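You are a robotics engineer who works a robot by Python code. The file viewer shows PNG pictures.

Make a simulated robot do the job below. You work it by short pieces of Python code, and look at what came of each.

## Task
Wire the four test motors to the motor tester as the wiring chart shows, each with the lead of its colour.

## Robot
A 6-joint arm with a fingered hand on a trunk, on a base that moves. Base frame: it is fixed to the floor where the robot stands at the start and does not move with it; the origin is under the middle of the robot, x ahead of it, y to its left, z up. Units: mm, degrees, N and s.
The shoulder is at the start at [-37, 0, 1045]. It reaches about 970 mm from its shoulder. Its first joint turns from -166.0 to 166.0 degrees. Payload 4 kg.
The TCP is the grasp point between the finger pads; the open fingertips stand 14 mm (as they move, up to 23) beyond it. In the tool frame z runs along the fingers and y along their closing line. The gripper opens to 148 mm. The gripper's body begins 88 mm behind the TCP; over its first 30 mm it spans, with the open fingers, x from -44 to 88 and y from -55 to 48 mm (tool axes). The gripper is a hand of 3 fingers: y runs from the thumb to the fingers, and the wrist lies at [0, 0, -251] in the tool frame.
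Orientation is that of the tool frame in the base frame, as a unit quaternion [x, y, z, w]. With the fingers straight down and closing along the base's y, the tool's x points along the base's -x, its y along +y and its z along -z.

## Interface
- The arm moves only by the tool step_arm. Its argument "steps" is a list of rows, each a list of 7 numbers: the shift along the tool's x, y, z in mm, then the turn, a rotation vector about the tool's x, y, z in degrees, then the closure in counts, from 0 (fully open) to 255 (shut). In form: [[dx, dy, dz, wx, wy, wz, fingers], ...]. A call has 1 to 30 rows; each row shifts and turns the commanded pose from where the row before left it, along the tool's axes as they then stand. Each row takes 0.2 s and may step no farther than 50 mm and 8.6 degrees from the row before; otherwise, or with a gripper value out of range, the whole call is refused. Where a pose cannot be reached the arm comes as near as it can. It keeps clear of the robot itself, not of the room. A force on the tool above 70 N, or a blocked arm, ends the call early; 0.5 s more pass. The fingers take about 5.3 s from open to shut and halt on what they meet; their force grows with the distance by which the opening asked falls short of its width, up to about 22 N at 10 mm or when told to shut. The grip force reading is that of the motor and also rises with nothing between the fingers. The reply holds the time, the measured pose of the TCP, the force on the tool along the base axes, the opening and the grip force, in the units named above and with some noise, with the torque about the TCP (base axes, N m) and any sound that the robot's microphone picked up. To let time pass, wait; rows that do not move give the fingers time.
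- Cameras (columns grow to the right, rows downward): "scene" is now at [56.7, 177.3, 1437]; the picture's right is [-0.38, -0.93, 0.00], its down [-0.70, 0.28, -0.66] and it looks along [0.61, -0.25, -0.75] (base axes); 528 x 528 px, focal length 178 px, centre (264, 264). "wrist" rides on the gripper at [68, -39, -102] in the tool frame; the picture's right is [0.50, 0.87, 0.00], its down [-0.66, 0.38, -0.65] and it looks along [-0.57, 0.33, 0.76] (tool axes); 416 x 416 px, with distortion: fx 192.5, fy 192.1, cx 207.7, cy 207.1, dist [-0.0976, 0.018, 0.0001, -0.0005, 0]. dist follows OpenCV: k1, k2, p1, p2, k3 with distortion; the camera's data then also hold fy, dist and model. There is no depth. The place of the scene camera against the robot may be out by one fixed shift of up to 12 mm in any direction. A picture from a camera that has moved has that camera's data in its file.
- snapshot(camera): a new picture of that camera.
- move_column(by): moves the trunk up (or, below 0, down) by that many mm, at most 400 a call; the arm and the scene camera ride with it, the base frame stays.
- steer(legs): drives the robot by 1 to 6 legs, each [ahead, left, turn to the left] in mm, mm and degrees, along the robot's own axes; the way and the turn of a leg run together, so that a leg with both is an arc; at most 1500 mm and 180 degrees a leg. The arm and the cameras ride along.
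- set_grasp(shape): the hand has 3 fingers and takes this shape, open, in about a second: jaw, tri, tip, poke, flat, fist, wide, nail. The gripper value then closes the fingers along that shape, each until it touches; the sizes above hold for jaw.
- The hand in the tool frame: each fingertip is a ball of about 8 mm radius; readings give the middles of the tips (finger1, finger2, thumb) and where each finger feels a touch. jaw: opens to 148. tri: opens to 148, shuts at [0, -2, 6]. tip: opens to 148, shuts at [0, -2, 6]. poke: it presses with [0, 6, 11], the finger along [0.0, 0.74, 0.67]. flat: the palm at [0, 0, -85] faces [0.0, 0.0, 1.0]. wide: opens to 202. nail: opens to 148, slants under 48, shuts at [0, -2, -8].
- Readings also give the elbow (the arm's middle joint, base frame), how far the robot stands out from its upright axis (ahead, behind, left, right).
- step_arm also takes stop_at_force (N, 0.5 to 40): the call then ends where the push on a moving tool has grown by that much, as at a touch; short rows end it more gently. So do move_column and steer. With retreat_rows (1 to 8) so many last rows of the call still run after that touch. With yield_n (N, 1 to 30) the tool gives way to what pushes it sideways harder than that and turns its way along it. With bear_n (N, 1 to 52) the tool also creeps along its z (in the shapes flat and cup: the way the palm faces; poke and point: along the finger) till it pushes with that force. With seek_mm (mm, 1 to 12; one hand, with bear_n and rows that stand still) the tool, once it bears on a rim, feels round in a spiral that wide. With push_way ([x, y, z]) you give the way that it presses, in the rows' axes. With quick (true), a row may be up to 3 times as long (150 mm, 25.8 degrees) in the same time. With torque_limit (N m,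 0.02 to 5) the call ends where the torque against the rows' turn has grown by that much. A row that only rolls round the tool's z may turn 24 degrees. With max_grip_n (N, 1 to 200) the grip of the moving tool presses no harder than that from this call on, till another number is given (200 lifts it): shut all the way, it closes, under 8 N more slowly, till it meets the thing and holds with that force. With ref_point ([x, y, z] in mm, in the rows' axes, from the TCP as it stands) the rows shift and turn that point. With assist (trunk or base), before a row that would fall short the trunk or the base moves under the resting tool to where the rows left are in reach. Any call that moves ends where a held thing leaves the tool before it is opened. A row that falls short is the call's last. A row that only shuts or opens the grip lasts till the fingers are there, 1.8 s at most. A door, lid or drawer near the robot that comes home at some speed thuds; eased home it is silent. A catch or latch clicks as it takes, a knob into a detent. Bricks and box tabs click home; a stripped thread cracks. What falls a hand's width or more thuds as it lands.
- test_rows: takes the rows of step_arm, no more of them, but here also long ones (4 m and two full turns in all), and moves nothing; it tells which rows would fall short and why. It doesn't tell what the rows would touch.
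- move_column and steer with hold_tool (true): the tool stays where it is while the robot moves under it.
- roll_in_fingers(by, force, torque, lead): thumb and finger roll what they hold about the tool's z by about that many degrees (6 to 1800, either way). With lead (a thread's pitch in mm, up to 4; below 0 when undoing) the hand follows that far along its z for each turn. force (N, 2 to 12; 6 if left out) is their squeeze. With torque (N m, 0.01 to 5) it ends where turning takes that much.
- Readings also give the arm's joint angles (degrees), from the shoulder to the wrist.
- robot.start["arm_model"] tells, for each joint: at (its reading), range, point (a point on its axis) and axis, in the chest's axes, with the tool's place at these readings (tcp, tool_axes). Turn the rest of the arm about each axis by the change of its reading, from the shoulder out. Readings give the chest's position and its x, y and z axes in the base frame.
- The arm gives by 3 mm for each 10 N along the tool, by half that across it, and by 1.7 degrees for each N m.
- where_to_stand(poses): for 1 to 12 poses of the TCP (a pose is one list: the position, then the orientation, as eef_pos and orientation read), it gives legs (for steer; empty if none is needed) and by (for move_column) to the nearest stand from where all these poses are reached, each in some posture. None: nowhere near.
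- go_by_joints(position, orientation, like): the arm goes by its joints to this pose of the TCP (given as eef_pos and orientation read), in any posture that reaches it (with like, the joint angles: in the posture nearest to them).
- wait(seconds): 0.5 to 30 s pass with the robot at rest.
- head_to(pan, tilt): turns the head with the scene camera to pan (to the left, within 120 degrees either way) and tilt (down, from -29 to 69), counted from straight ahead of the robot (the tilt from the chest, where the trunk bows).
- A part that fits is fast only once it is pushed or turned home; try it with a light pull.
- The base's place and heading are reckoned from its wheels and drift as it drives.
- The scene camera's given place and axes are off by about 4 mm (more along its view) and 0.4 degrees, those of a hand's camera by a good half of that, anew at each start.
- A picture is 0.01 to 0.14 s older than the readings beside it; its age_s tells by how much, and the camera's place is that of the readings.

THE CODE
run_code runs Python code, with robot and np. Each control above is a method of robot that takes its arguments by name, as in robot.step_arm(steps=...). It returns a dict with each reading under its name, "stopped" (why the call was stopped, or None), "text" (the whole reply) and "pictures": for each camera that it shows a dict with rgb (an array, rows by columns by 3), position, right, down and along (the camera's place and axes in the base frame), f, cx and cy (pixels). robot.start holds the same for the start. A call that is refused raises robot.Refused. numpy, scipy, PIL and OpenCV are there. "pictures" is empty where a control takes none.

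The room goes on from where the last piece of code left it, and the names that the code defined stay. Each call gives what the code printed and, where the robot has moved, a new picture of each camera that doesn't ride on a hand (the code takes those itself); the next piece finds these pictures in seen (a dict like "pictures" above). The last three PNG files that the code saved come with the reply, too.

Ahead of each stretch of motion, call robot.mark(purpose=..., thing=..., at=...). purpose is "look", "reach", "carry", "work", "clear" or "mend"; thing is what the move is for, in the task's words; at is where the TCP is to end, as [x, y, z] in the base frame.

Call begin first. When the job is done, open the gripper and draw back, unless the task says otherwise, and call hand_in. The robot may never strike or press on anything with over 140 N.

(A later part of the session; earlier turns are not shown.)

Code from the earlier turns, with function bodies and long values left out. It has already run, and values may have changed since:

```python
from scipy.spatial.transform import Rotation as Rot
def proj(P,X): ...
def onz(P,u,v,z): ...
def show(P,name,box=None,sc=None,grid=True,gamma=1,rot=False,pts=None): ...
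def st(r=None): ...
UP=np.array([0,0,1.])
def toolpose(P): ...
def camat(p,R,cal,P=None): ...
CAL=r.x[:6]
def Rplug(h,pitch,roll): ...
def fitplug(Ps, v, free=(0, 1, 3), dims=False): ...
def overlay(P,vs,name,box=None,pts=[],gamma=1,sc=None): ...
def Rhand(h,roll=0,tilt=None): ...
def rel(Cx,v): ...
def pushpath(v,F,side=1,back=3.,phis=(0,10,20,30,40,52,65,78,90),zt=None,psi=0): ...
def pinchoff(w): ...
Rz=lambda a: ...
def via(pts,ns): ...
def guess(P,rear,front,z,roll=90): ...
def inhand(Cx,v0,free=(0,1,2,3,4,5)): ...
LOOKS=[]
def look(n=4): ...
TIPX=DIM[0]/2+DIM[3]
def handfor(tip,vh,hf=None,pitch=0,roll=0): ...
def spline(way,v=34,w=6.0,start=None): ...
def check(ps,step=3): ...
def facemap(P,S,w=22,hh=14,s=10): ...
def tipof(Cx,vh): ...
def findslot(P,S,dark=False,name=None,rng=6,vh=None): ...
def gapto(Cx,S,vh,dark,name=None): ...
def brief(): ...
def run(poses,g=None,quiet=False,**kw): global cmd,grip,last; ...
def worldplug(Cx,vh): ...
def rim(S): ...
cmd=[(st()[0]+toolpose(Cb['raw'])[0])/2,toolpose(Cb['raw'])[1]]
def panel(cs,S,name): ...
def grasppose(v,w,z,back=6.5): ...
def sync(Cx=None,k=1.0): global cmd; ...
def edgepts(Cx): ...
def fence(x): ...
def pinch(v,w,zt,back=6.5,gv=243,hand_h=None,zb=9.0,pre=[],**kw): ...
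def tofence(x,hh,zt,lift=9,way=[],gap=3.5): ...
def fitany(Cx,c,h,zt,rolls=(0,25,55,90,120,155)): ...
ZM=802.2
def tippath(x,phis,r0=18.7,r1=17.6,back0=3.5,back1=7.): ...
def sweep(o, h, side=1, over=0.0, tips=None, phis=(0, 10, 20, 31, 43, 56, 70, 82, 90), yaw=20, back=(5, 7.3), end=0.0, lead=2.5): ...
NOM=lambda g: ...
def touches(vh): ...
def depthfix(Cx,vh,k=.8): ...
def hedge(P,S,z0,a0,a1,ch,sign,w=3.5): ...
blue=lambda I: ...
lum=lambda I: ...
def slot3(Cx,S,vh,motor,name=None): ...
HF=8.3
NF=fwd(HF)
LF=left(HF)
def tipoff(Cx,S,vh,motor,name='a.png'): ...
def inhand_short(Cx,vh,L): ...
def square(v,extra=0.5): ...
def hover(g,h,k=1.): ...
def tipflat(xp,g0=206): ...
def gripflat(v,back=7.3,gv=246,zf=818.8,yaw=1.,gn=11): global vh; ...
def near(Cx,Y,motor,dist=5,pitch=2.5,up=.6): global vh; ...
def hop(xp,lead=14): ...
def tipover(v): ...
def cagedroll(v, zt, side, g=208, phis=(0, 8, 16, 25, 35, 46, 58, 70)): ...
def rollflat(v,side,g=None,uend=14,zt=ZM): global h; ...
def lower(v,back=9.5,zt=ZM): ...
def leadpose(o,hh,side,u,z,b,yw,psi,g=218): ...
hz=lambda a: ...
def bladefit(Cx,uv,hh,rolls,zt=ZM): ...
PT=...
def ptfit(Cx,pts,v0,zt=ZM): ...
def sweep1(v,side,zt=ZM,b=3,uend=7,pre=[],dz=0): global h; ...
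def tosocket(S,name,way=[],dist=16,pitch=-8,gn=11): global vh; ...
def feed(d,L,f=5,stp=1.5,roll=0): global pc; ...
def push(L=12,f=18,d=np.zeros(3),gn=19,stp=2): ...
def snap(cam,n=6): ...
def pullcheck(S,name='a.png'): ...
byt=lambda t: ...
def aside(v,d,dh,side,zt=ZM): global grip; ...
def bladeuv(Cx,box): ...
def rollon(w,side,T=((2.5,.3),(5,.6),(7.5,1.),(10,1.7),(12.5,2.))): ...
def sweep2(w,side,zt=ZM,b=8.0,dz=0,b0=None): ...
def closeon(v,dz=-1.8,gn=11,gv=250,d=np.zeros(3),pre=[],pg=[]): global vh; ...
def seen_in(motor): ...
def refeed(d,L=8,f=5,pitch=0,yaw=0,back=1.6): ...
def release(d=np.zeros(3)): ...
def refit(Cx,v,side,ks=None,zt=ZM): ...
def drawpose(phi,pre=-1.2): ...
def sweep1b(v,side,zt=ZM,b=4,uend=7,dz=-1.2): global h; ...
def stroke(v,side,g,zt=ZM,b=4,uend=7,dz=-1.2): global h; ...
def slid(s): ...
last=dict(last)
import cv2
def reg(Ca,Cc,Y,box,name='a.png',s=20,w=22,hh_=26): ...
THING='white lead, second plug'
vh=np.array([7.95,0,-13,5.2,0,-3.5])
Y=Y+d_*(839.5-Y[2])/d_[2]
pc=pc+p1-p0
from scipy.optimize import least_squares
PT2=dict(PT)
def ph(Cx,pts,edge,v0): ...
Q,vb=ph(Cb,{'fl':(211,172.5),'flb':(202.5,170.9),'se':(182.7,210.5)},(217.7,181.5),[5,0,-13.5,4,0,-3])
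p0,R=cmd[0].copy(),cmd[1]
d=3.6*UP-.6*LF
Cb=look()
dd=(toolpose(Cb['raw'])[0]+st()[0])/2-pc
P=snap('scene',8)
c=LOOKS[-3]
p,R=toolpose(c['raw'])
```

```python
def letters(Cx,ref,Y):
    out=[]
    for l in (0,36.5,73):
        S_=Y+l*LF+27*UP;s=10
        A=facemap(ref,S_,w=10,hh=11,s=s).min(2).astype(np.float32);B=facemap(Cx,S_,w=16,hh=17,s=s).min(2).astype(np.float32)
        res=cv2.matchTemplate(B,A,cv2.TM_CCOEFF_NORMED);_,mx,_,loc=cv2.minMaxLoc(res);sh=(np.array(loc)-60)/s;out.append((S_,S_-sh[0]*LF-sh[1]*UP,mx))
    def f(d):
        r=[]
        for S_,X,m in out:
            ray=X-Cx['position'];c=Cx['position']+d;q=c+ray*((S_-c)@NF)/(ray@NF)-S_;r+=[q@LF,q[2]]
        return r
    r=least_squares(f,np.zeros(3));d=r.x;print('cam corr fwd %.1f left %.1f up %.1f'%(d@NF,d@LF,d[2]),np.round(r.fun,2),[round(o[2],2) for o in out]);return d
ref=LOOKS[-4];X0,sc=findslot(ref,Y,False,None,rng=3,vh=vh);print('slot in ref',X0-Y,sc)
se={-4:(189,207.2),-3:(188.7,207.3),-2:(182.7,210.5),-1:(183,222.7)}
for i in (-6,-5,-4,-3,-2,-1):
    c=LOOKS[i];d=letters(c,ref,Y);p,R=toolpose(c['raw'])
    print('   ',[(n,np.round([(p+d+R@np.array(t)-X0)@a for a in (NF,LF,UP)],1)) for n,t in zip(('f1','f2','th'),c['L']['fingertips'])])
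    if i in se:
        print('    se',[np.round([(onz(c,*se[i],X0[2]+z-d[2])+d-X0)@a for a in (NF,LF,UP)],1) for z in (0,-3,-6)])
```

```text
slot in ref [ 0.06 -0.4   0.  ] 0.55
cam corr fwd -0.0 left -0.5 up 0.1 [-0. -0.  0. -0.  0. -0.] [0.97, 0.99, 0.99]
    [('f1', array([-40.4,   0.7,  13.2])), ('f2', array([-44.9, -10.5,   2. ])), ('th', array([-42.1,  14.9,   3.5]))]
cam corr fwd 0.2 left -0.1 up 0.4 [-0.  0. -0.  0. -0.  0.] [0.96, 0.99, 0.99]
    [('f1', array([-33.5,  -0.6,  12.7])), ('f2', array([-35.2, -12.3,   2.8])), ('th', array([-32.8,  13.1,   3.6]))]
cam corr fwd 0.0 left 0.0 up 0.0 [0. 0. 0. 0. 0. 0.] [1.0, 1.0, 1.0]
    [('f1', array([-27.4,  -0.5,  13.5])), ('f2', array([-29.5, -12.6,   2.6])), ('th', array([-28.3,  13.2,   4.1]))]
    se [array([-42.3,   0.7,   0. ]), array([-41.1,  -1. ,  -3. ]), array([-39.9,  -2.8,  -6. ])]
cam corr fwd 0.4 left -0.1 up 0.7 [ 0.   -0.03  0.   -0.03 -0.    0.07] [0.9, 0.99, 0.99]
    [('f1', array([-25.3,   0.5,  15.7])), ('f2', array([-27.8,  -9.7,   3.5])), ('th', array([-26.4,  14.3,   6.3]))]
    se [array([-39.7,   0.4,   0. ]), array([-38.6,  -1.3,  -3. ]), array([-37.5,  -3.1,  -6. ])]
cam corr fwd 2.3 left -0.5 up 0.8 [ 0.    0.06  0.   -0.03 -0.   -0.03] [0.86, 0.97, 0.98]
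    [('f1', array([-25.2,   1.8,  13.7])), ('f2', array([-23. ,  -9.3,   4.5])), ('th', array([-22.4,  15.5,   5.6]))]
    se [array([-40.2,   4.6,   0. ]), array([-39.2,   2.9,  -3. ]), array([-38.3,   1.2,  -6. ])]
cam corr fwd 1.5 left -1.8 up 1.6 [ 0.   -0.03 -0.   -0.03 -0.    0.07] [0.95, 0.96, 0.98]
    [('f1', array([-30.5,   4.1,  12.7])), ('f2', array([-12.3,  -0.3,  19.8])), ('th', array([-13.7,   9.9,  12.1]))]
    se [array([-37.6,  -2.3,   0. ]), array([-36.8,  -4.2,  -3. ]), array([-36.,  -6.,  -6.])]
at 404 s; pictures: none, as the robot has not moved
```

```python
AX=np.array([NF,LF,UP])
YS=np.array([717.69,165.72,839.87])
for c in LOOKS[-22:]:
    if 155<c['cmd'][0][1]<170:
        p,R=toolpose(c['raw']);print(np.round(c['cmd'][0]),[(n,np.round(AX@(p+R@np.array(t)-YS),1)) for n,t in zip(('f1','f2','th'),c['L']['fingertips'])],AX@Rot.from_matrix(R@Rhand(HF).T).as_rotvec(degrees=True))
p,R=toolpose(Cb['raw']);dc=letters(Cb,ref,Y);print(AX@Rot.from_matrix(R@Rhand(HF).T).as_rotvec(degrees=True),AX@(p+dc-X0),AX@(cmd[0]+dc-X0))
for g_ in (218,228,240): print(g_,[np.round(AX@(p+dc+R@t-X0),1) for t in NOM(g_)])
vg=np.array([8.6,-1.1,-13,3,-8,-2.]);pg_,Rg=handfor(X0+4.3*NF,vg,pitch=1);print(AX@(pg_-X0),AX@Rot.from_matrix(Rg@Rhand(HF).T).as_rotvec(degrees=True))
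for g_ in (210,218,228,240): print(g_,[np.round(AX@(pg_+Rg@t-X0),1) for t in NOM(g_)])
print([np.round(AX@(pg_+Rg@np.array(t)-X0),1) for t in [[3.8, 1.0, 0.8], [-11.6, 7.9, 5.0], [-0.3, -13.9, 5.2]]])
```

```text
[670. 160. 852.] [('f1', array([-43.5,   1.3,  14. ])), ('f2', array([-46.2, -11.7,   2.8])), ('th', array([-45.2,  12.9,   3. ]))] [ 2.62 -8.87 -3.47]
[681. 163. 852.] [('f1', array([-34.1,   1.6,  13.2])), ('f2', array([-35.2, -10.7,   1.8])), ('th', array([-35.2,  13.6,   3.1]))] [ 2.   -9.96 -2.67]
[688. 163. 854.] [('f1', array([-26.3,   2.1,  15.2])), ('f2', array([-28.1, -10.4,   3.8])), ('th', array([-28.5,  14.7,   4.8]))] [ 2.06 -9.85 -2.64]
[701. 165. 853.] [('f1', array([-18.5,   5.3,  14.7])), ('f2', array([-19.7,  -7.9,   4.7])), ('th', array([-18.2,  16.5,   5.2]))] [ 1.89 -9.67 -2.7 ]
[691. 163. 853.] [('f1', array([-20.1,   3. ,  13.9])), ('f2', array([-22.8, -10.4,   3. ])), ('th', array([-21.3,  16. ,   3.7]))] [  2.11 -10.13  -2.63]
[697. 164. 853.] [('f1', array([-19.8,   3.9,  15.2])), ('f2', array([-21.9,  -7.9,   4.6])), ('th', array([-20.1,  16.5,   5.2]))] [ 2.02 -9.92 -2.62]
[688. 163. 869.] [('f1', array([-9.2,  1.2, 43.6])), ('f2', array([-28.8, -15.1,  14. ])), ('th', array([-26.5,  22.6,  16.1]))] [ 2.04 -9.94 -2.66]
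cam corr fwd 1.5 left -1.8 up 1.6 [ 0.   -0.03 -0.   -0.03 -0.    0.07] [0.95, 0.96, 0.98]
[ 3.56 -2.63 -2.63] [-14.79   3.18  16.54] [-12.72  -1.46  18.98]
218 [array([ 1.6,  1.8, 27.2]), array([-16.9, -12.2,   4.6]), array([-15.4,  20.1,   6.6])]
228 [array([-0.2,  2. , 25. ]), array([-15.8,  -9.9,   5.8]), array([-14.6,  17.5,   7.6])]
240 [array([-2.4,  2.3, 22.3]), array([-14.6,  -7. ,   7.4]), array([-13.7,  14.4,   8.7])]
[-25.61   1.14  11.21] [ 2.23 -8.94 -3.12]
210 [array([-9.2, -0.3, 25.6]), array([-27.3, -16.5,  -1.6]), array([-25.5,  19.9,  -0. ])]
218 [array([-10.5,  -0.2,  23.7]), array([-26.6, -14.6,  -0.5]), array([-24.9,  17.8,   0.9])]
228 [array([-12.1,   0. ,  21.2]), array([-25.7, -12.2,   0.8]), array([-24.3,  15.2,   2. ])]
240 [array([-13.9,   0.2,  18.3]), array([-24.6,  -9.3,   2.4]), array([-23.5,  12.1,   3.3])]
[array([-22.8,   1.9,  14. ]), array([-25.4, -11.2,   2.8]), array([-24.6,  13.4,   2.9])]
at 404 s; pictures: none, as the robot has not moved
```

```python
from scipy.spatial.transform import Slerp
p0,R0=cmd[0].copy(),cmd[1];sl=Slerp([0,1],Rot.from_matrix([R0,Rg]))
T=(((-1,1.5,3.5),0),((-6,1,6.5),.3),((-11,.3,7),.7),((-13.7,0,6.5),1))
ps=[(p0+AX.T@np.array(d),sl(k).as_matrix()) for d,k in T];assert check(ps)
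robot.mark(purpose='mend',thing=THING+' (grip again)',at=pg_.tolist())
run(ps,[255,219,219,219],max_grip_n=19)
Cb=look(8);dc=letters(Cb,ref,Y);p,R=toolpose(Cb['raw']);print([(n,np.round(AX@(p+dc+R@np.array(t)-X0),1)) for n,t in zip(('f1','f2','th'),last['fingertips'])],AX@(p+dc-X0))
show(Cb,'b.png',(150,135,250,235),10);panel([LOOKS[-3],Cb],Y,'a.png');show(Cb,'c.png')
```

```text
n 4 min [-41.  35. 104.  53. -40.  23.   0.] max [-39.  36. 108.  60. -31.  31.   0.] maxstep [1. 1. 2. 3. 4. 3. 0.]
t 405.2 F fwd -0.9 left -0.4 up 1.1 grip 0.1 [[15.4, 9.2, 6.2], [-15.0, 10.2, 6.1], [0.3, -17.7, 5.7]] [None, [-18.6, 6.0, 10.0], None]
  at [682.8 228.1 862.8] off plan [ 1.11 -0.81 -0.6 ] [-0.2   0.08 -0.15] q [-41.  36.   0. 108.  53. -41.  31.]
cam corr fwd 0.0 left -0.2 up 1.4 [ 0.07 -0.2  -0.13  0.1   0.07  0.1 ] [0.6, 0.99, 0.99]
[('f1', array([-13.1,  -0.8,  34.2])), ('f2', array([-28.1, -15.2,  12. ])), ('th', array([-27.1,  16.5,  12.9]))] [-28.     0.7   22.57]
at 405 s; pictures: scene, b.png, a.png, c.png
```

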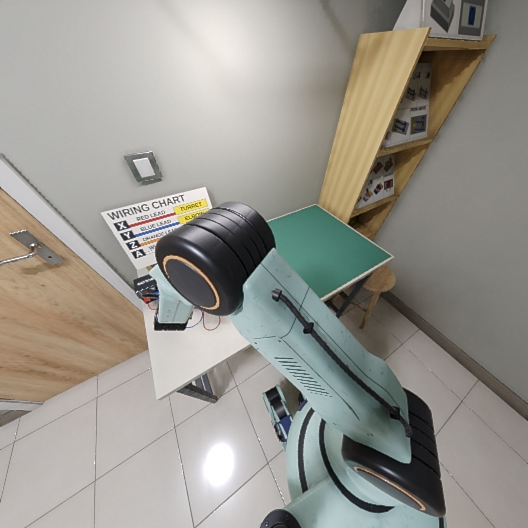

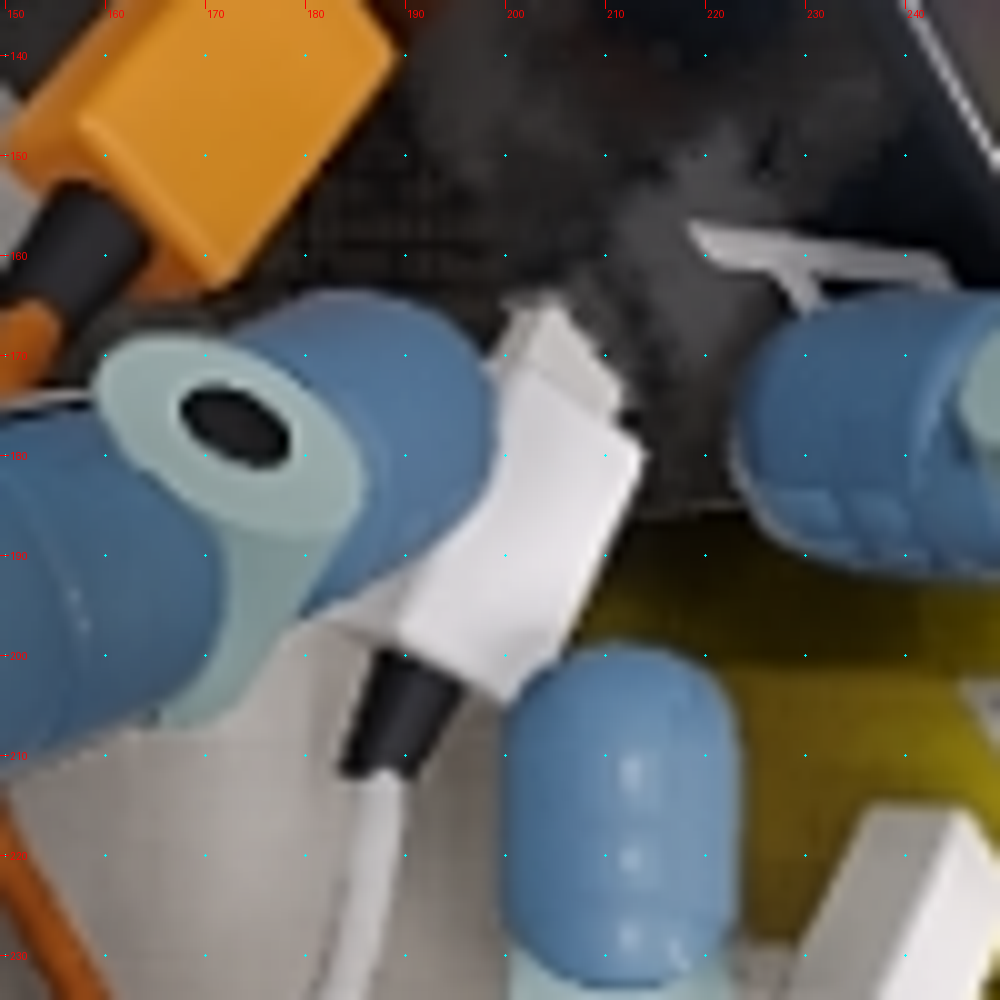

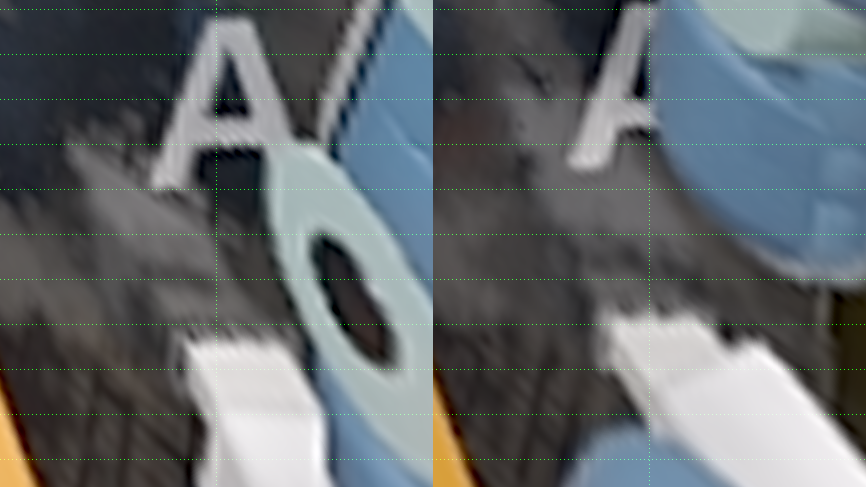

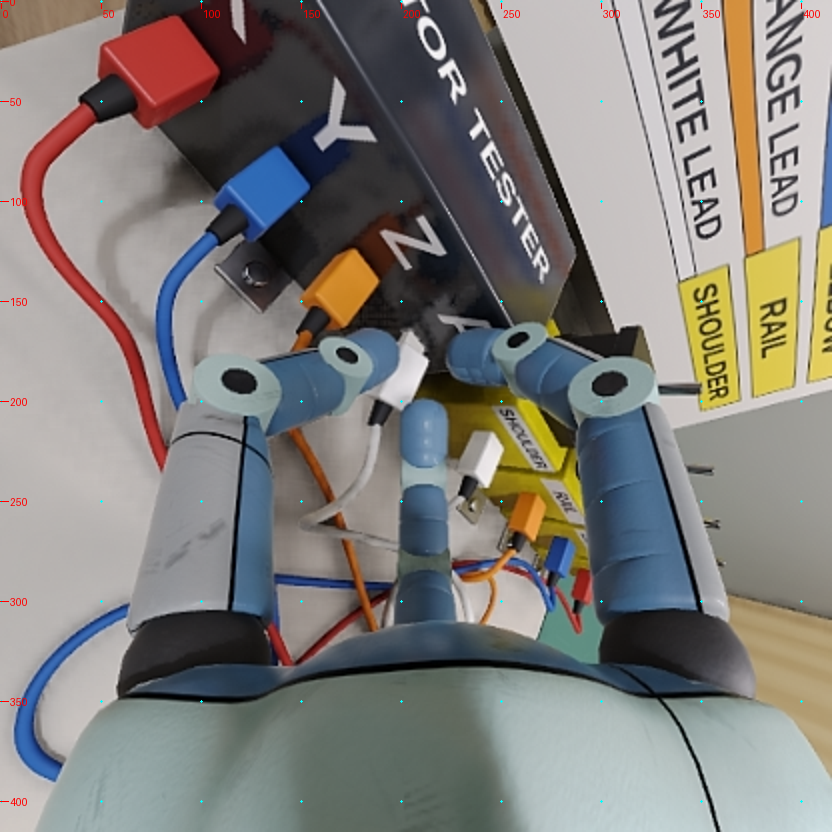

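```python
Cb=look(12);dc=letters(Cb,ref,Y);Cc=dict(Cb);Cc['position']=Cb['position']+dc
PT2['rlb']=[-11.4,6.4,-5.3]
pts={'fr':(213.6,179.3),'rl':(189.3,198.3),'rr':(200,204.5),'se':(187.5,212),'rlb':(181.5,196.3)}
def f(x):
    Rp=Rplug(*x[3:6]);r=[(proj(Cc,x[:3]+Rp@PT2[k])-uv)*(.5 if k in('se','rlb') else 1) for k,uv in pts.items()]
    a=Rp[:,0];q=x[:3]+a*((X0-x[:3])@NF)/(a@NF)-X0
    return np.r_[np.concatenate(r),q@LF,q[2]]
r=least_squares(f,np.r_[X0-17*NF,HF+8,0,-10]);vp=r.x;print(vp,np.round(r.fun,1),AX@(vp[:3]-X0),AX@(vp[:3]+Rplug(*vp[3:6])@[TIPX,0,0]-X0))
overlay(Cc,[vp],'a.png',box=(170,155,230,225),gamma=1.6)
v2,e=fitplug([Cb],np.r_[vp[:3]-dc,vp[3:]],free=(0,1,3,4,5));print(v2,e,AX@(v2[:3]+dc-X0),AX@(v2[:3]+dc+Rplug(*v2[3:6])@[TIPX,0,0]-X0));overlay(Cb,[v2],'b.png',box=(170,155,230,225),gamma=1.6)
show(Cb,'c.png',(170,155,230,225),14,gamma=2)
p,R=toolpose(Cb['raw'])
for n,t in zip(('f1','f2','th'),last['fingertips']): print(n,Rplug(*vp[3:6]).T@(p+dc+R@np.array(t)-vp[:3]))
print(robot.snapshot(camera='wrist')['text'])
```

```text
cam corr fwd 0.0 left -0.2 up 1.4 [ 0.07 -0.2  -0.13  0.1   0.07  0.1 ] [0.6, 0.99, 0.99]
[695.41 225.56 834.92  26.46  16.53  -0.5 ] [-0.3 -0.1 -0.1  0.2  0.8 -0.1 -1.2  0.4  0.4 -0.5 -0.1  0. ] [-14.82  -4.99  -4.58] [2.89 0.82 0.95]
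[694.64 224.22 833.52  19.26   6.39  -7.22] 12.5 [-15.77  -6.43  -4.58] [ 3.2  -2.76 -2.42]
f1 [13.88  3.07 36.32]
f2 [-10.44  -5.78  20.35]
th [ 0.25 24.12 18.35]
taken
at 405 s; pictures: a.png, b.png, c.png
```

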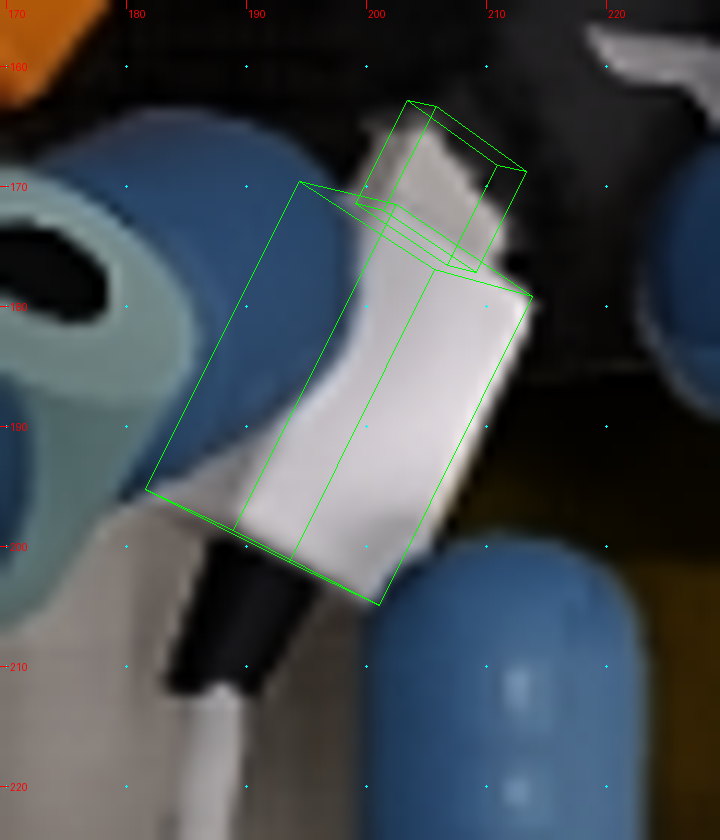

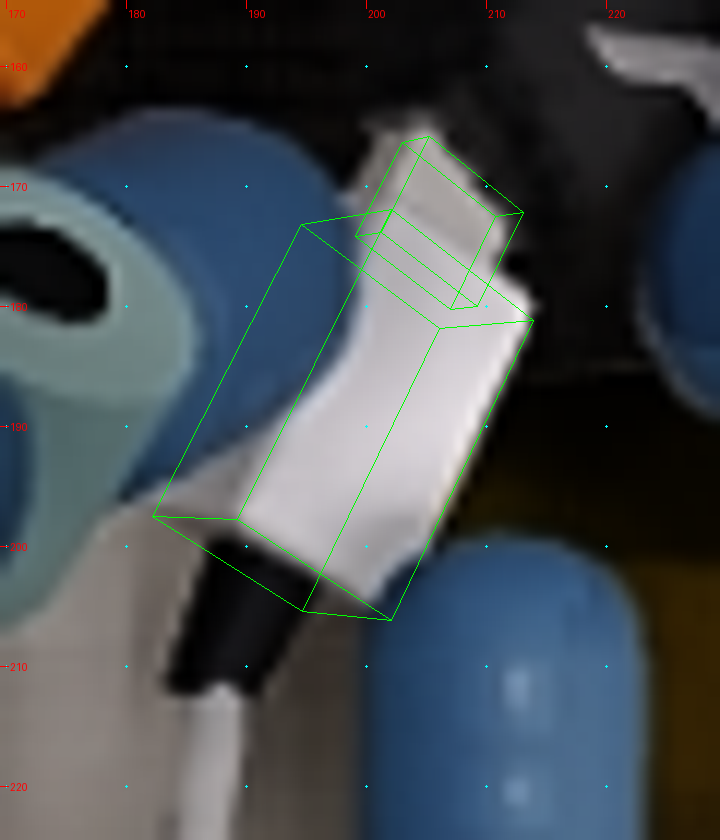

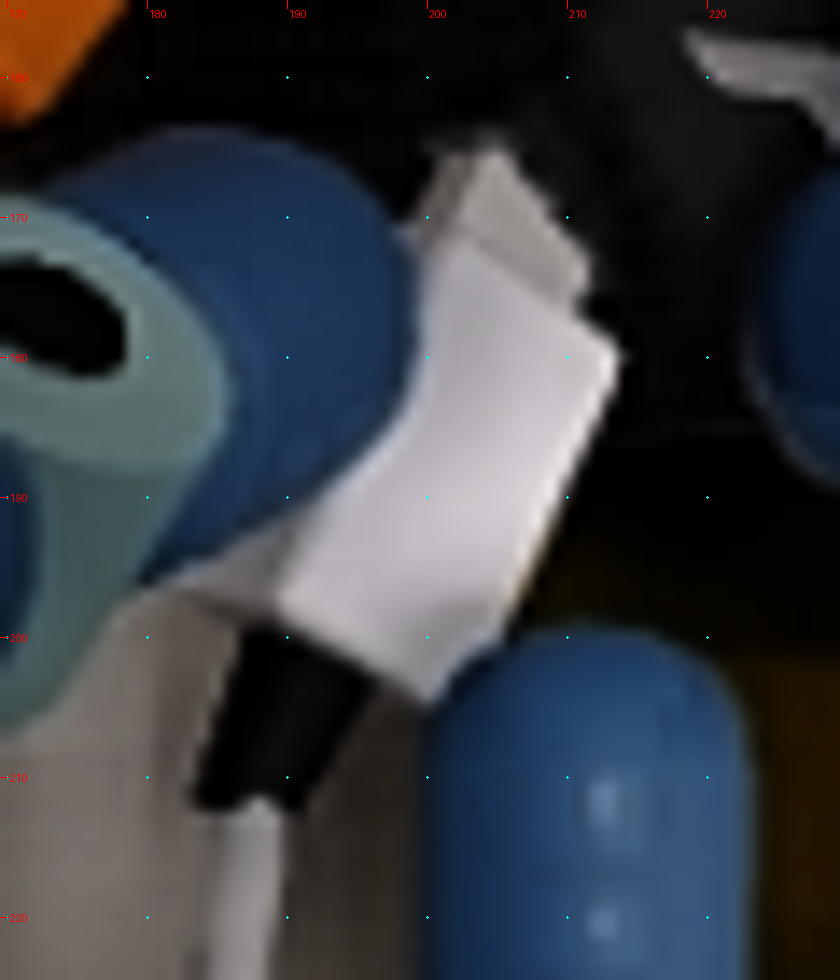

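```python
MID=np.array([-5.95,-3,5.1])
def Rof(yaw,pitch,roll=0): # relative to the insertion pose Rg
    return Rot.from_rotvec(UP*yaw,degrees=True).as_matrix()@Rot.from_rotvec(-LF*pitch,degrees=True).as_matrix()@Rot.from_rotvec(NF*roll,degrees=True).as_matrix()@Rg
def midpose(M,R): return (M-R@MID,R)
Rp=Rplug(*vp[3:6]);M=vp[:3]+Rp@[-8.3,0,1.5];print(AX@(M-X0))
Rr=Rof(15,5.5);pr,_=midpose(M,Rr)
for g_ in (217,231): print(g_,[np.round(AX@(pr+Rr@t-X0),1) for t in NOM(g_)],[np.round(Rp.T@(pr+Rr@t-vp[:3]),1) for t in NOM(g_)])
print('tool z',Rr[:,2],'lowest body corner',min((pr+Rr@[x,y,z])[2] for x in(-44,88) for y in(-55,48) for z in(-88,-118)),'wrist',pr+Rr@[0,0,-251])
print('same at insertion',min((pg_+Rg@[x,y,z])[2] for x in(-44,88) for y in(-55,48) for z in(-88,-118)),pg_+Rg@[0,0,-251])
g0,R0_=grasppose(np.array([600,0,808,0,0,0.]),13.5,ZM+9);print('same on mat',min((g0+R0_@[x,y,z])[2] for x in(-44,88) for y in(-55,48) for z in(-88,-118)))
off=toolpose(Cb['raw'])[0]+dc-cmd[0];print(off)
ps=[midpose(M-off+Rp[:,2]*k+AX.T@np.array(e),Rof(y_,p_)) for k,e,y_,p_ in ((19,(1,5,0),5,2),(15.5,(1,1.5,0),11,4),(11,(.5,0,0),15,5.5),(6,(0,0,0),15,5.5),(2,(0,0,0),15,5.5),(0,(0,0,0),15,5.5))]
print(check(ps))
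for p,R in ps: print([np.round(AX@(p+off+R@t-X0),1) for t in NOM(217)][0],[np.round(Rp.T@(p+off+R@t-vp[:3]),1) for t in NOM(217)][1:])
```

```text
[-22.79  -7.59  -5.51]
217 [array([-10.3,  -5.6,  16.9]), array([-20. , -23.3,  -9.2]), array([-27. ,   8.9,  -7.6])] [array([10. , -2.1, 19.4]), array([-11.5, -15.8,  -1.5]), array([-7.8, 17. , -0.7])]
231 [array([-12.2,  -5.8,  13.3]), array([-19.8, -19.7,  -7.2]), array([-25.3,   5.5,  -6. ])] [array([ 7.2, -1.7, 16.5]), array([ -9.7, -12.5,   0. ]), array([-6.8, 13.3,  0.7])]
tool z [ 0.82  0.33 -0.46] lowest body corner 826.1658180629081 wrist [480.36 137.79 958.48]
same at insertion 844.9491508520774 [475.1  204.52 987.71]
same on mat 831.6727788754732
[-0.15  0.38 -1.33]
n 6 min [-38.  36. 111.  17. -45.  38.   0.] max [-33.  38. 115.  40. -41.  51.   0.] maxstep [ 3.  1.  2. 14.  2.  7.  0.]
True
[-13.   -4.2  34.3] [array([-11.9, -10.7,  17.7]), array([-2.7, 21. , 16.8])]
[-12.9  -6.1  31.4] [array([-11.3, -14.5,  14. ]), array([-5.4, 18. , 14.1])]
[-12.8  -6.5  27.4] [array([-11. , -15.9,   9.3]), array([-7.4, 16.8, 10.2])]
[-12.   -6.1  22.6] [array([-11.5, -15.8,   4.5]), array([-7.8, 17. ,  5.3])]
[-10.9  -5.7  18.8] [array([-11.5, -15.8,   0.5]), array([-7.8, 17. ,  1.3])]
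[-10.3  -5.6  16.9] [array([-11.5, -15.8,  -1.5]), array([-7.8, 17. , -0.7])]
at 405 s; pictures: none, as the robot has not moved
```

```python
M=vp[:3]+Rp@[-7.6,0,1.5]
ps=[midpose(M-off+Rp[:,2]*k+AX.T@np.array(e),Rof(y_,p_)) for k,e,y_,p_ in ((19,(1,5,0),6,2),(15.5,(1,1.5,0),12.5,4),(11,(.5,0,0),17,5.5),(6,(0,0,0),17,5.5),(2,(0,0,0),17,5.5),(0,(0,0,0),17,5.5))]
assert check(ps)
robot.mark(purpose='mend',thing=THING+' (grip again)',at=ps[-1][0].tolist())
run(ps,216)
def state(pts=None,v0=None):
    global Cb,dc,Cc
    Cb=look(8);dc=letters(Cb,ref,Y);Cc=dict(Cb);Cc['position']=Cb['position']+dc;p,R=toolpose(Cb['raw']);F=[p+dc+R@np.array(t) for t in last['fingertips']]
    print([(n,np.round(AX@(t-X0),1)) for n,t in zip(('f1','f2','th'),F)],'mid',AX@(p+dc+R@MID-X0));return F
F=state();print([np.round(Rp.T@(t-vp[:3]),1) for t in F])
overlay(Cc,[vp],'a.png',box=(175,145,240,220),gamma=1.5);show(Cb,'b.png',(175,145,240,220),14,gamma=1.8);show(Cb,'c.png')
```

```text
n 6 min [-38.  36. 111.  13. -44.  39.   0.] max [-32.  38. 115.  38. -41.  52.   0.] maxstep [ 3.  1.  2. 15.  2.  8.  0.]
t 407.0 F fwd -0.9 left 1.0 up 0.9 grip 0.1 [[15.9, 9.7, 5.9], [-17.4, 9.8, 5.9], [0.6, -19.8, 5.8]] [None, None, [-2.9, -14.5, 6.8]]
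  at [686.6 221.2 842.2] off plan [-0.73  0.02 -1.59] [-0.29 -0.   -0.03] q [-32.  38.   0. 114.  13. -44.  52.]
cam corr fwd -0.6 left -1.4 up 0.7 [ 0.    0.17 -0.   -0.03 -0.   -0.13] [0.63, 0.97, 0.97]
[('f1', array([-9.6, -6.3, 16.4])), ('f2', array([-18.7, -24.7,  -9.8])), ('th', array([-27. ,   8.9,  -7.5]))] mid [-21.94  -8.35  -5.56]
[array([10.3, -3. , 18.8]), array([-10.9, -17.5,  -2.3]), array([-7.8, 17. , -0.6])]
at 407 s; pictures: scene, a.png, b.png, c.png
```

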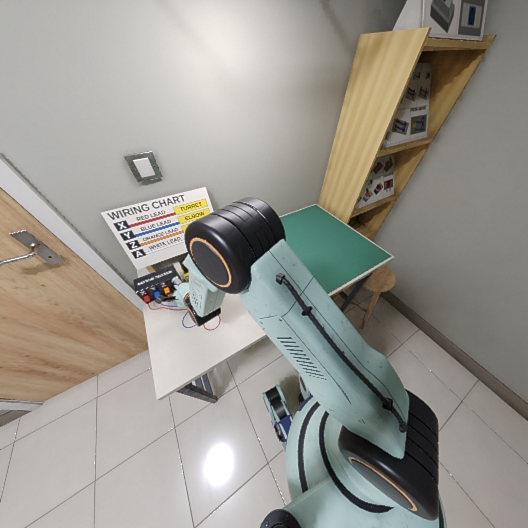

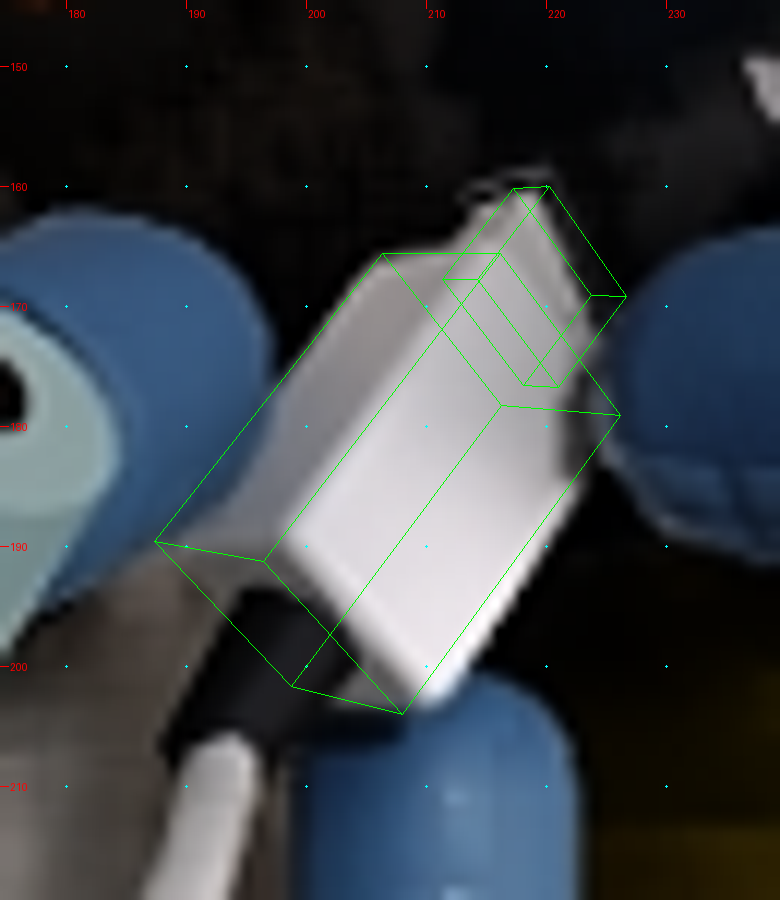

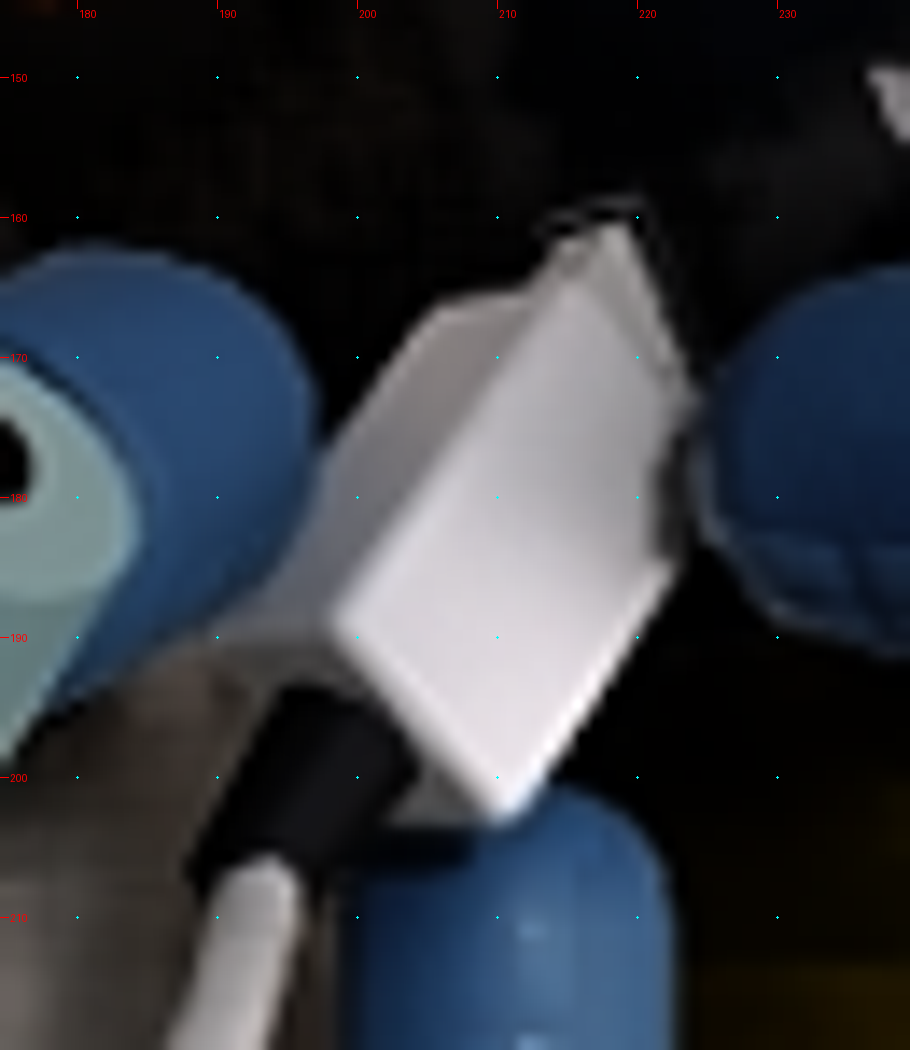

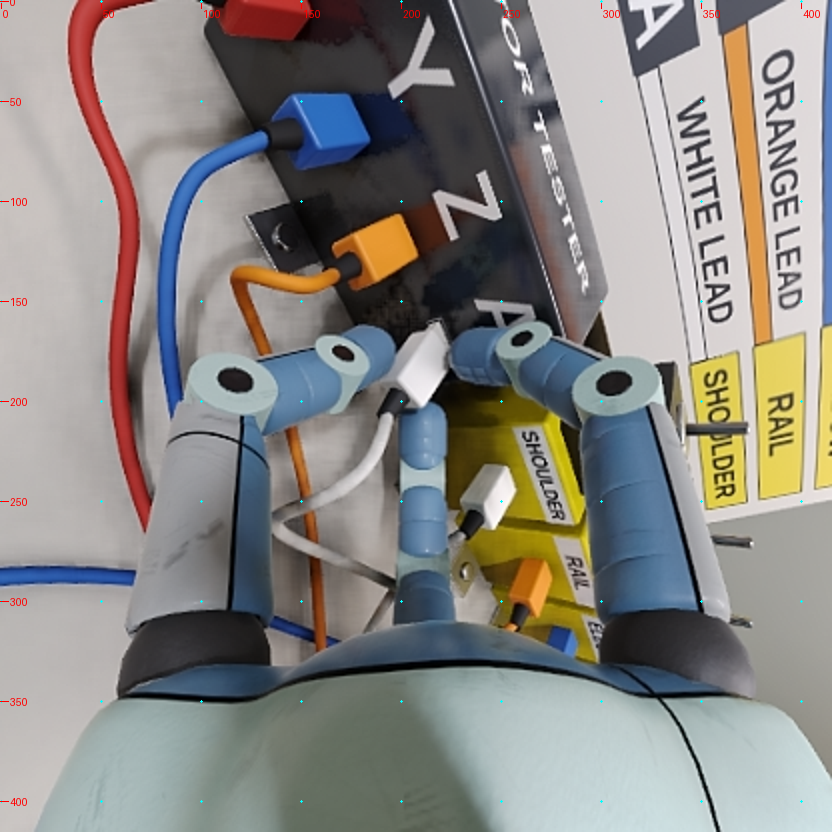

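```python
def slotfit(views,x0,wt=1):
    def f(x):
        Rp=Rplug(*x[3:6]);r=[(proj(c,x[:3]+Rp@PT2[k])-uv)*(.5 if k in('se','rlb') else 1) for c,pp in views for k,uv in pp.items()]
        a=Rp[:,0];q=x[:3]+a*((X0+1.5*NF-x[:3])@NF)/(a@NF)-X0
        return np.r_[np.concatenate(r),wt*q@LF,wt*q[2]]
    r=least_squares(f,x0);v=r.x;print(v,np.round(r.fun,1),'centre',AX@(v[:3]-X0),'tip',AX@(v[:3]+Rplug(*v[3:6])@[TIPX,0,0]-X0));return v
pts2={'rl':(198.3,188.7),'rr':(210.3,202.8),'fl':(215.2,165.2),'flb':(206,166.2),'rlb':(189,190.2),'se':(192,208)}
C1=dict(LOOKS[-2]);C1['position']=C1['position']+letters(LOOKS[-2],ref,Y)
va=slotfit([(Cc,pts2)],vp);vb=slotfit([(Cc,pts2),(C1,pts)],vp)
for v_ in (va,vb): print([np.round(Rplug(*v_[3:6]).T@(t-v_[:3]),1) for t in F])
overlay(Cc,[va],'a.png',box=(175,145,240,220),gamma=1.5)
```

```text
cam corr fwd 0.0 left -0.2 up 1.4 [ 0.07 -0.2  -0.13  0.1   0.07  0.1 ] [0.6, 0.99, 0.99]
[694.87 225.95 836.31  24.63   9.44  -4.26] [ 0.2  0.4 -0.1 -0.8  0.5 -0.4  0.1  0.7  0.1 -0.1 -0.8  0.6  0.4 -0.3] centre [-15.3   -4.52  -3.19] tip [3.11 0.87 0.  ]
[694.3  226.08 836.44  23.63   9.68  -3.13] [-0.3  0.4 -0.9 -0.5  0.6 -0.2 -0.   0.7 -0.2 -0.3 -1.3  0.5 -0.4 -0.3  0.4 -0.7  1.8  0.  -0.7  0.9  0.5 -0.1  0.4  0. ] centre [-15.85  -4.31  -3.06] tip [2.64 0.76 0.21]
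[array([ 8.1, -4.6, 18.2]), array([ -9.9, -18. ,  -6.4]), array([-8.1, 16.3, -1.9])]
[array([ 8.7, -4.5, 18.1]), array([ -9.2, -18.6,  -6.2]), array([-7.9, 15.8, -2.3])]
at 407 s; pictures: a.png
```

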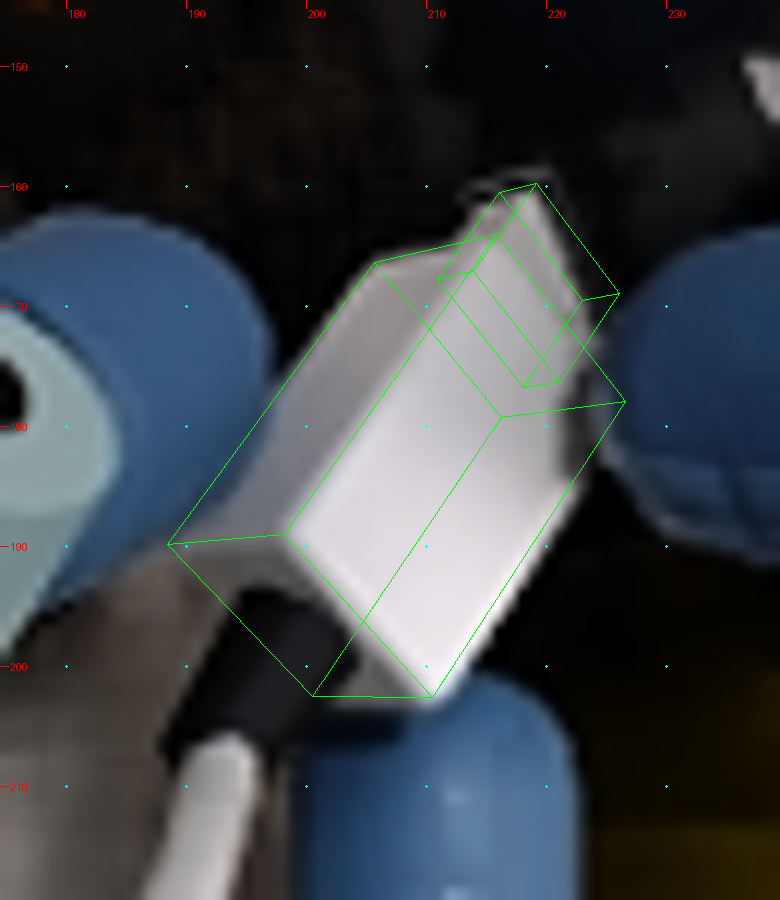

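```python
vp=(va+vb)/2;Rp=Rplug(*vp[3:6]);M0=cmd[0]+cmd[1]@MID;M1=M0+Rp@[-.9,1.3,2.5];R1=Rof(17,5.5,-3.5)
ps=[midpose((M0+2*M1)/3,Rof(17,5.5,-2.5))]+[midpose(M1,R1)]*4
run(ps,[216,250,250,250,250],max_grip_n=9)
F=state();print([np.round(Rp.T@(t-vp[:3]),1) for t in F],np.linalg.norm(F[1]-F[2]))
overlay(Cc,[vp],'a.png',box=(175,145,240,220),gamma=1.3);show(Cb,'b.png',(175,145,240,220),14,gamma=1.3)
```

```text
t 408.3 F fwd 0.4 left -0.4 up 0.5 grip 6.3 [[9.6, 6.1, 4.9], [-10.4, 7.4, 6.3], [0.4, -17.3, 5.9]] [[5.7, 6.2, 10.9], [-8.0, 1.1, 5.5], [-3.0, -12.1, 6.2]]
  at [685.4 223.4 845.8] off plan [ 0.06  0.95 -0.2 ] [ 0.03  0.1  -0.23] q [-34.  38.   0. 114.  18. -45.  46.]
cam corr fwd -1.2 left -0.8 up 0.2 [ 0.03  0.07 -0.07  0.07  0.03 -0.13] [0.58, 0.98, 0.97]
[('f1', array([-16.3,  -4.2,  12.9])), ('f2', array([-19.9, -16.7,  -2.3])), ('th', array([-28. ,   8.8,  -5.2]))] mid [-24.21  -6.25  -3.12]
[array([ 2. , -0.6, 15.9]), array([ -7.3, -10.8,   1.4]), array([-8.6, 16.1,  0.4])] 26.960897611170125
at 408 s; pictures: scene, a.png, b.png
```

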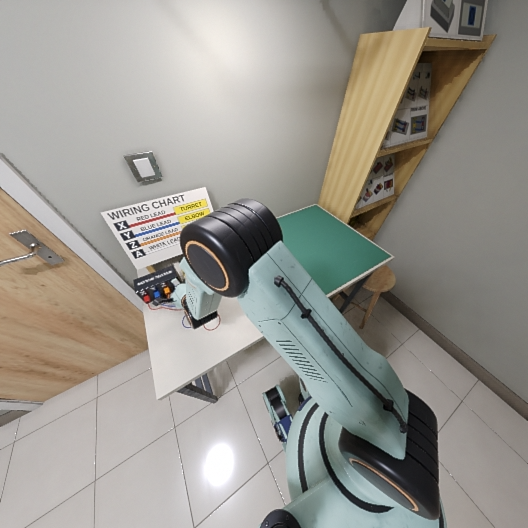

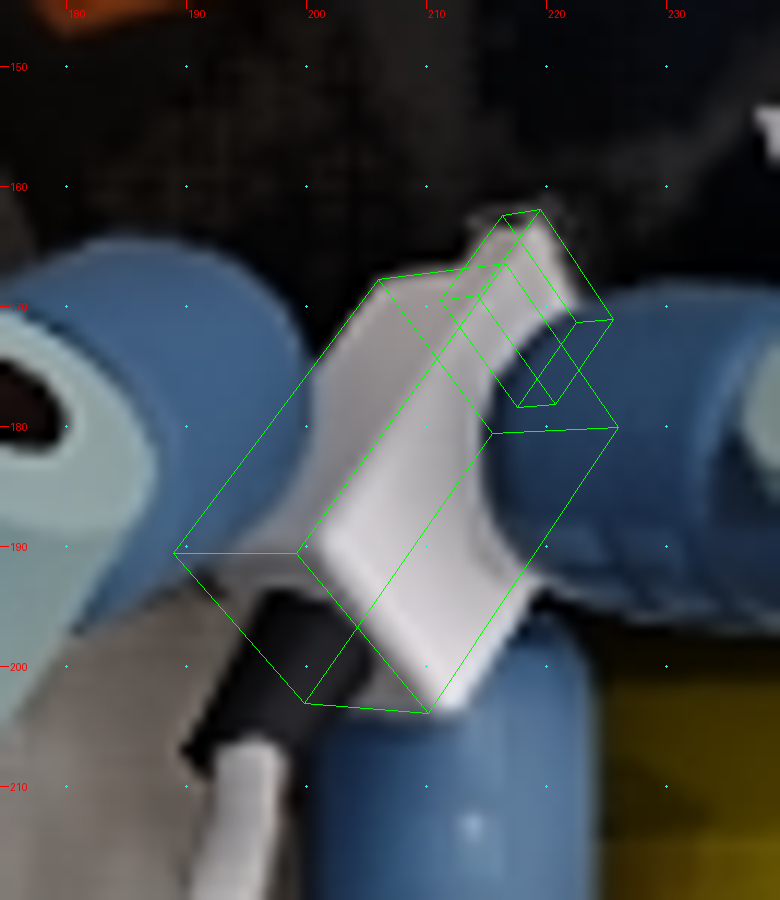

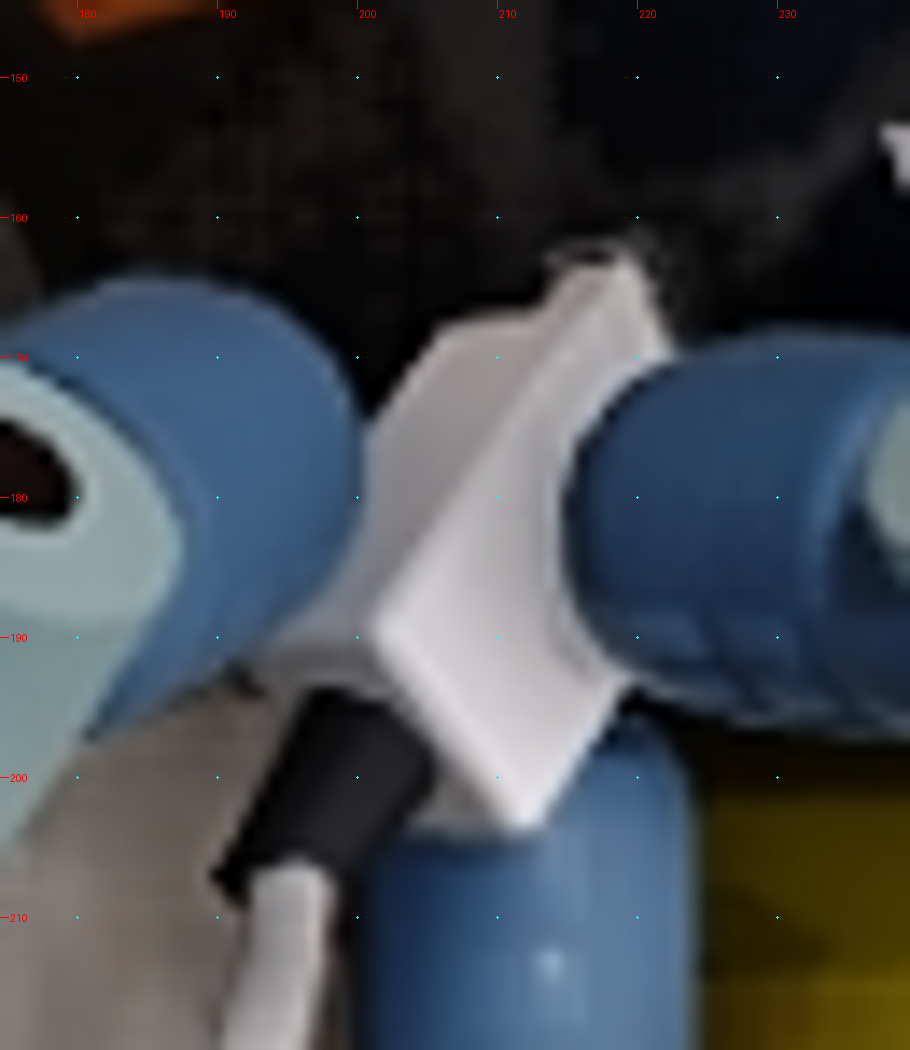

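```python
pts3={'rl':(201.2,189.3),'rr':(212,203.3),'fl':(216,166.7),'flb':(206.3,167.8),'se':(193.5,208.5)}
va=slotfit([(Cc,pts3)],vp);print([np.round(Rplug(*va[3:6]).T@(t-va[:3]),1) for t in F])
v2,e=fitplug([Cb],np.r_[va[:3]-dc,va[3:]],free=(0,1,3,4,5));print(v2,e,AX@(v2[:3]+dc-X0),AX@(v2[:3]+dc+Rplug(*v2[3:6])@[TIPX,0,0]-X0));overlay(Cb,[v2],'b.png',box=(175,145,240,220),gamma=1.3)
overlay(Cc,[va],'a.png',box=(175,145,240,220),gamma=1.3)
p,R=toolpose(Cb['raw'])
for t in last['touch']: print(AX@(p+dc+R@np.array(t)-X0))
```

```text
[694.29 226.29 837.47  23.15   5.36  -4.39] [ 0.   0.3 -0.2 -0.7  0.7 -0.3  0.   0.7 -0.3  0.5  0.5 -0.3] centre [-15.82  -4.1   -2.03] tip [ 2.9   0.86 -0.21]
[array([ 0.9, -1.1, 14.9]), array([ -7.2, -11.2,  -0.5]), array([-8.7, 15.7, -1.1])]
[694.88 227.28 837.29  23.99   6.66  -3.06] 13.4 [-16.34  -4.01  -2.03] [2.26 1.21 0.23]
[-12.14  -5.32   7.24]
[-22.65 -10.57  -2.99]
[-26.39   2.82  -5.53]
at 408 s; pictures: b.png, a.png
```

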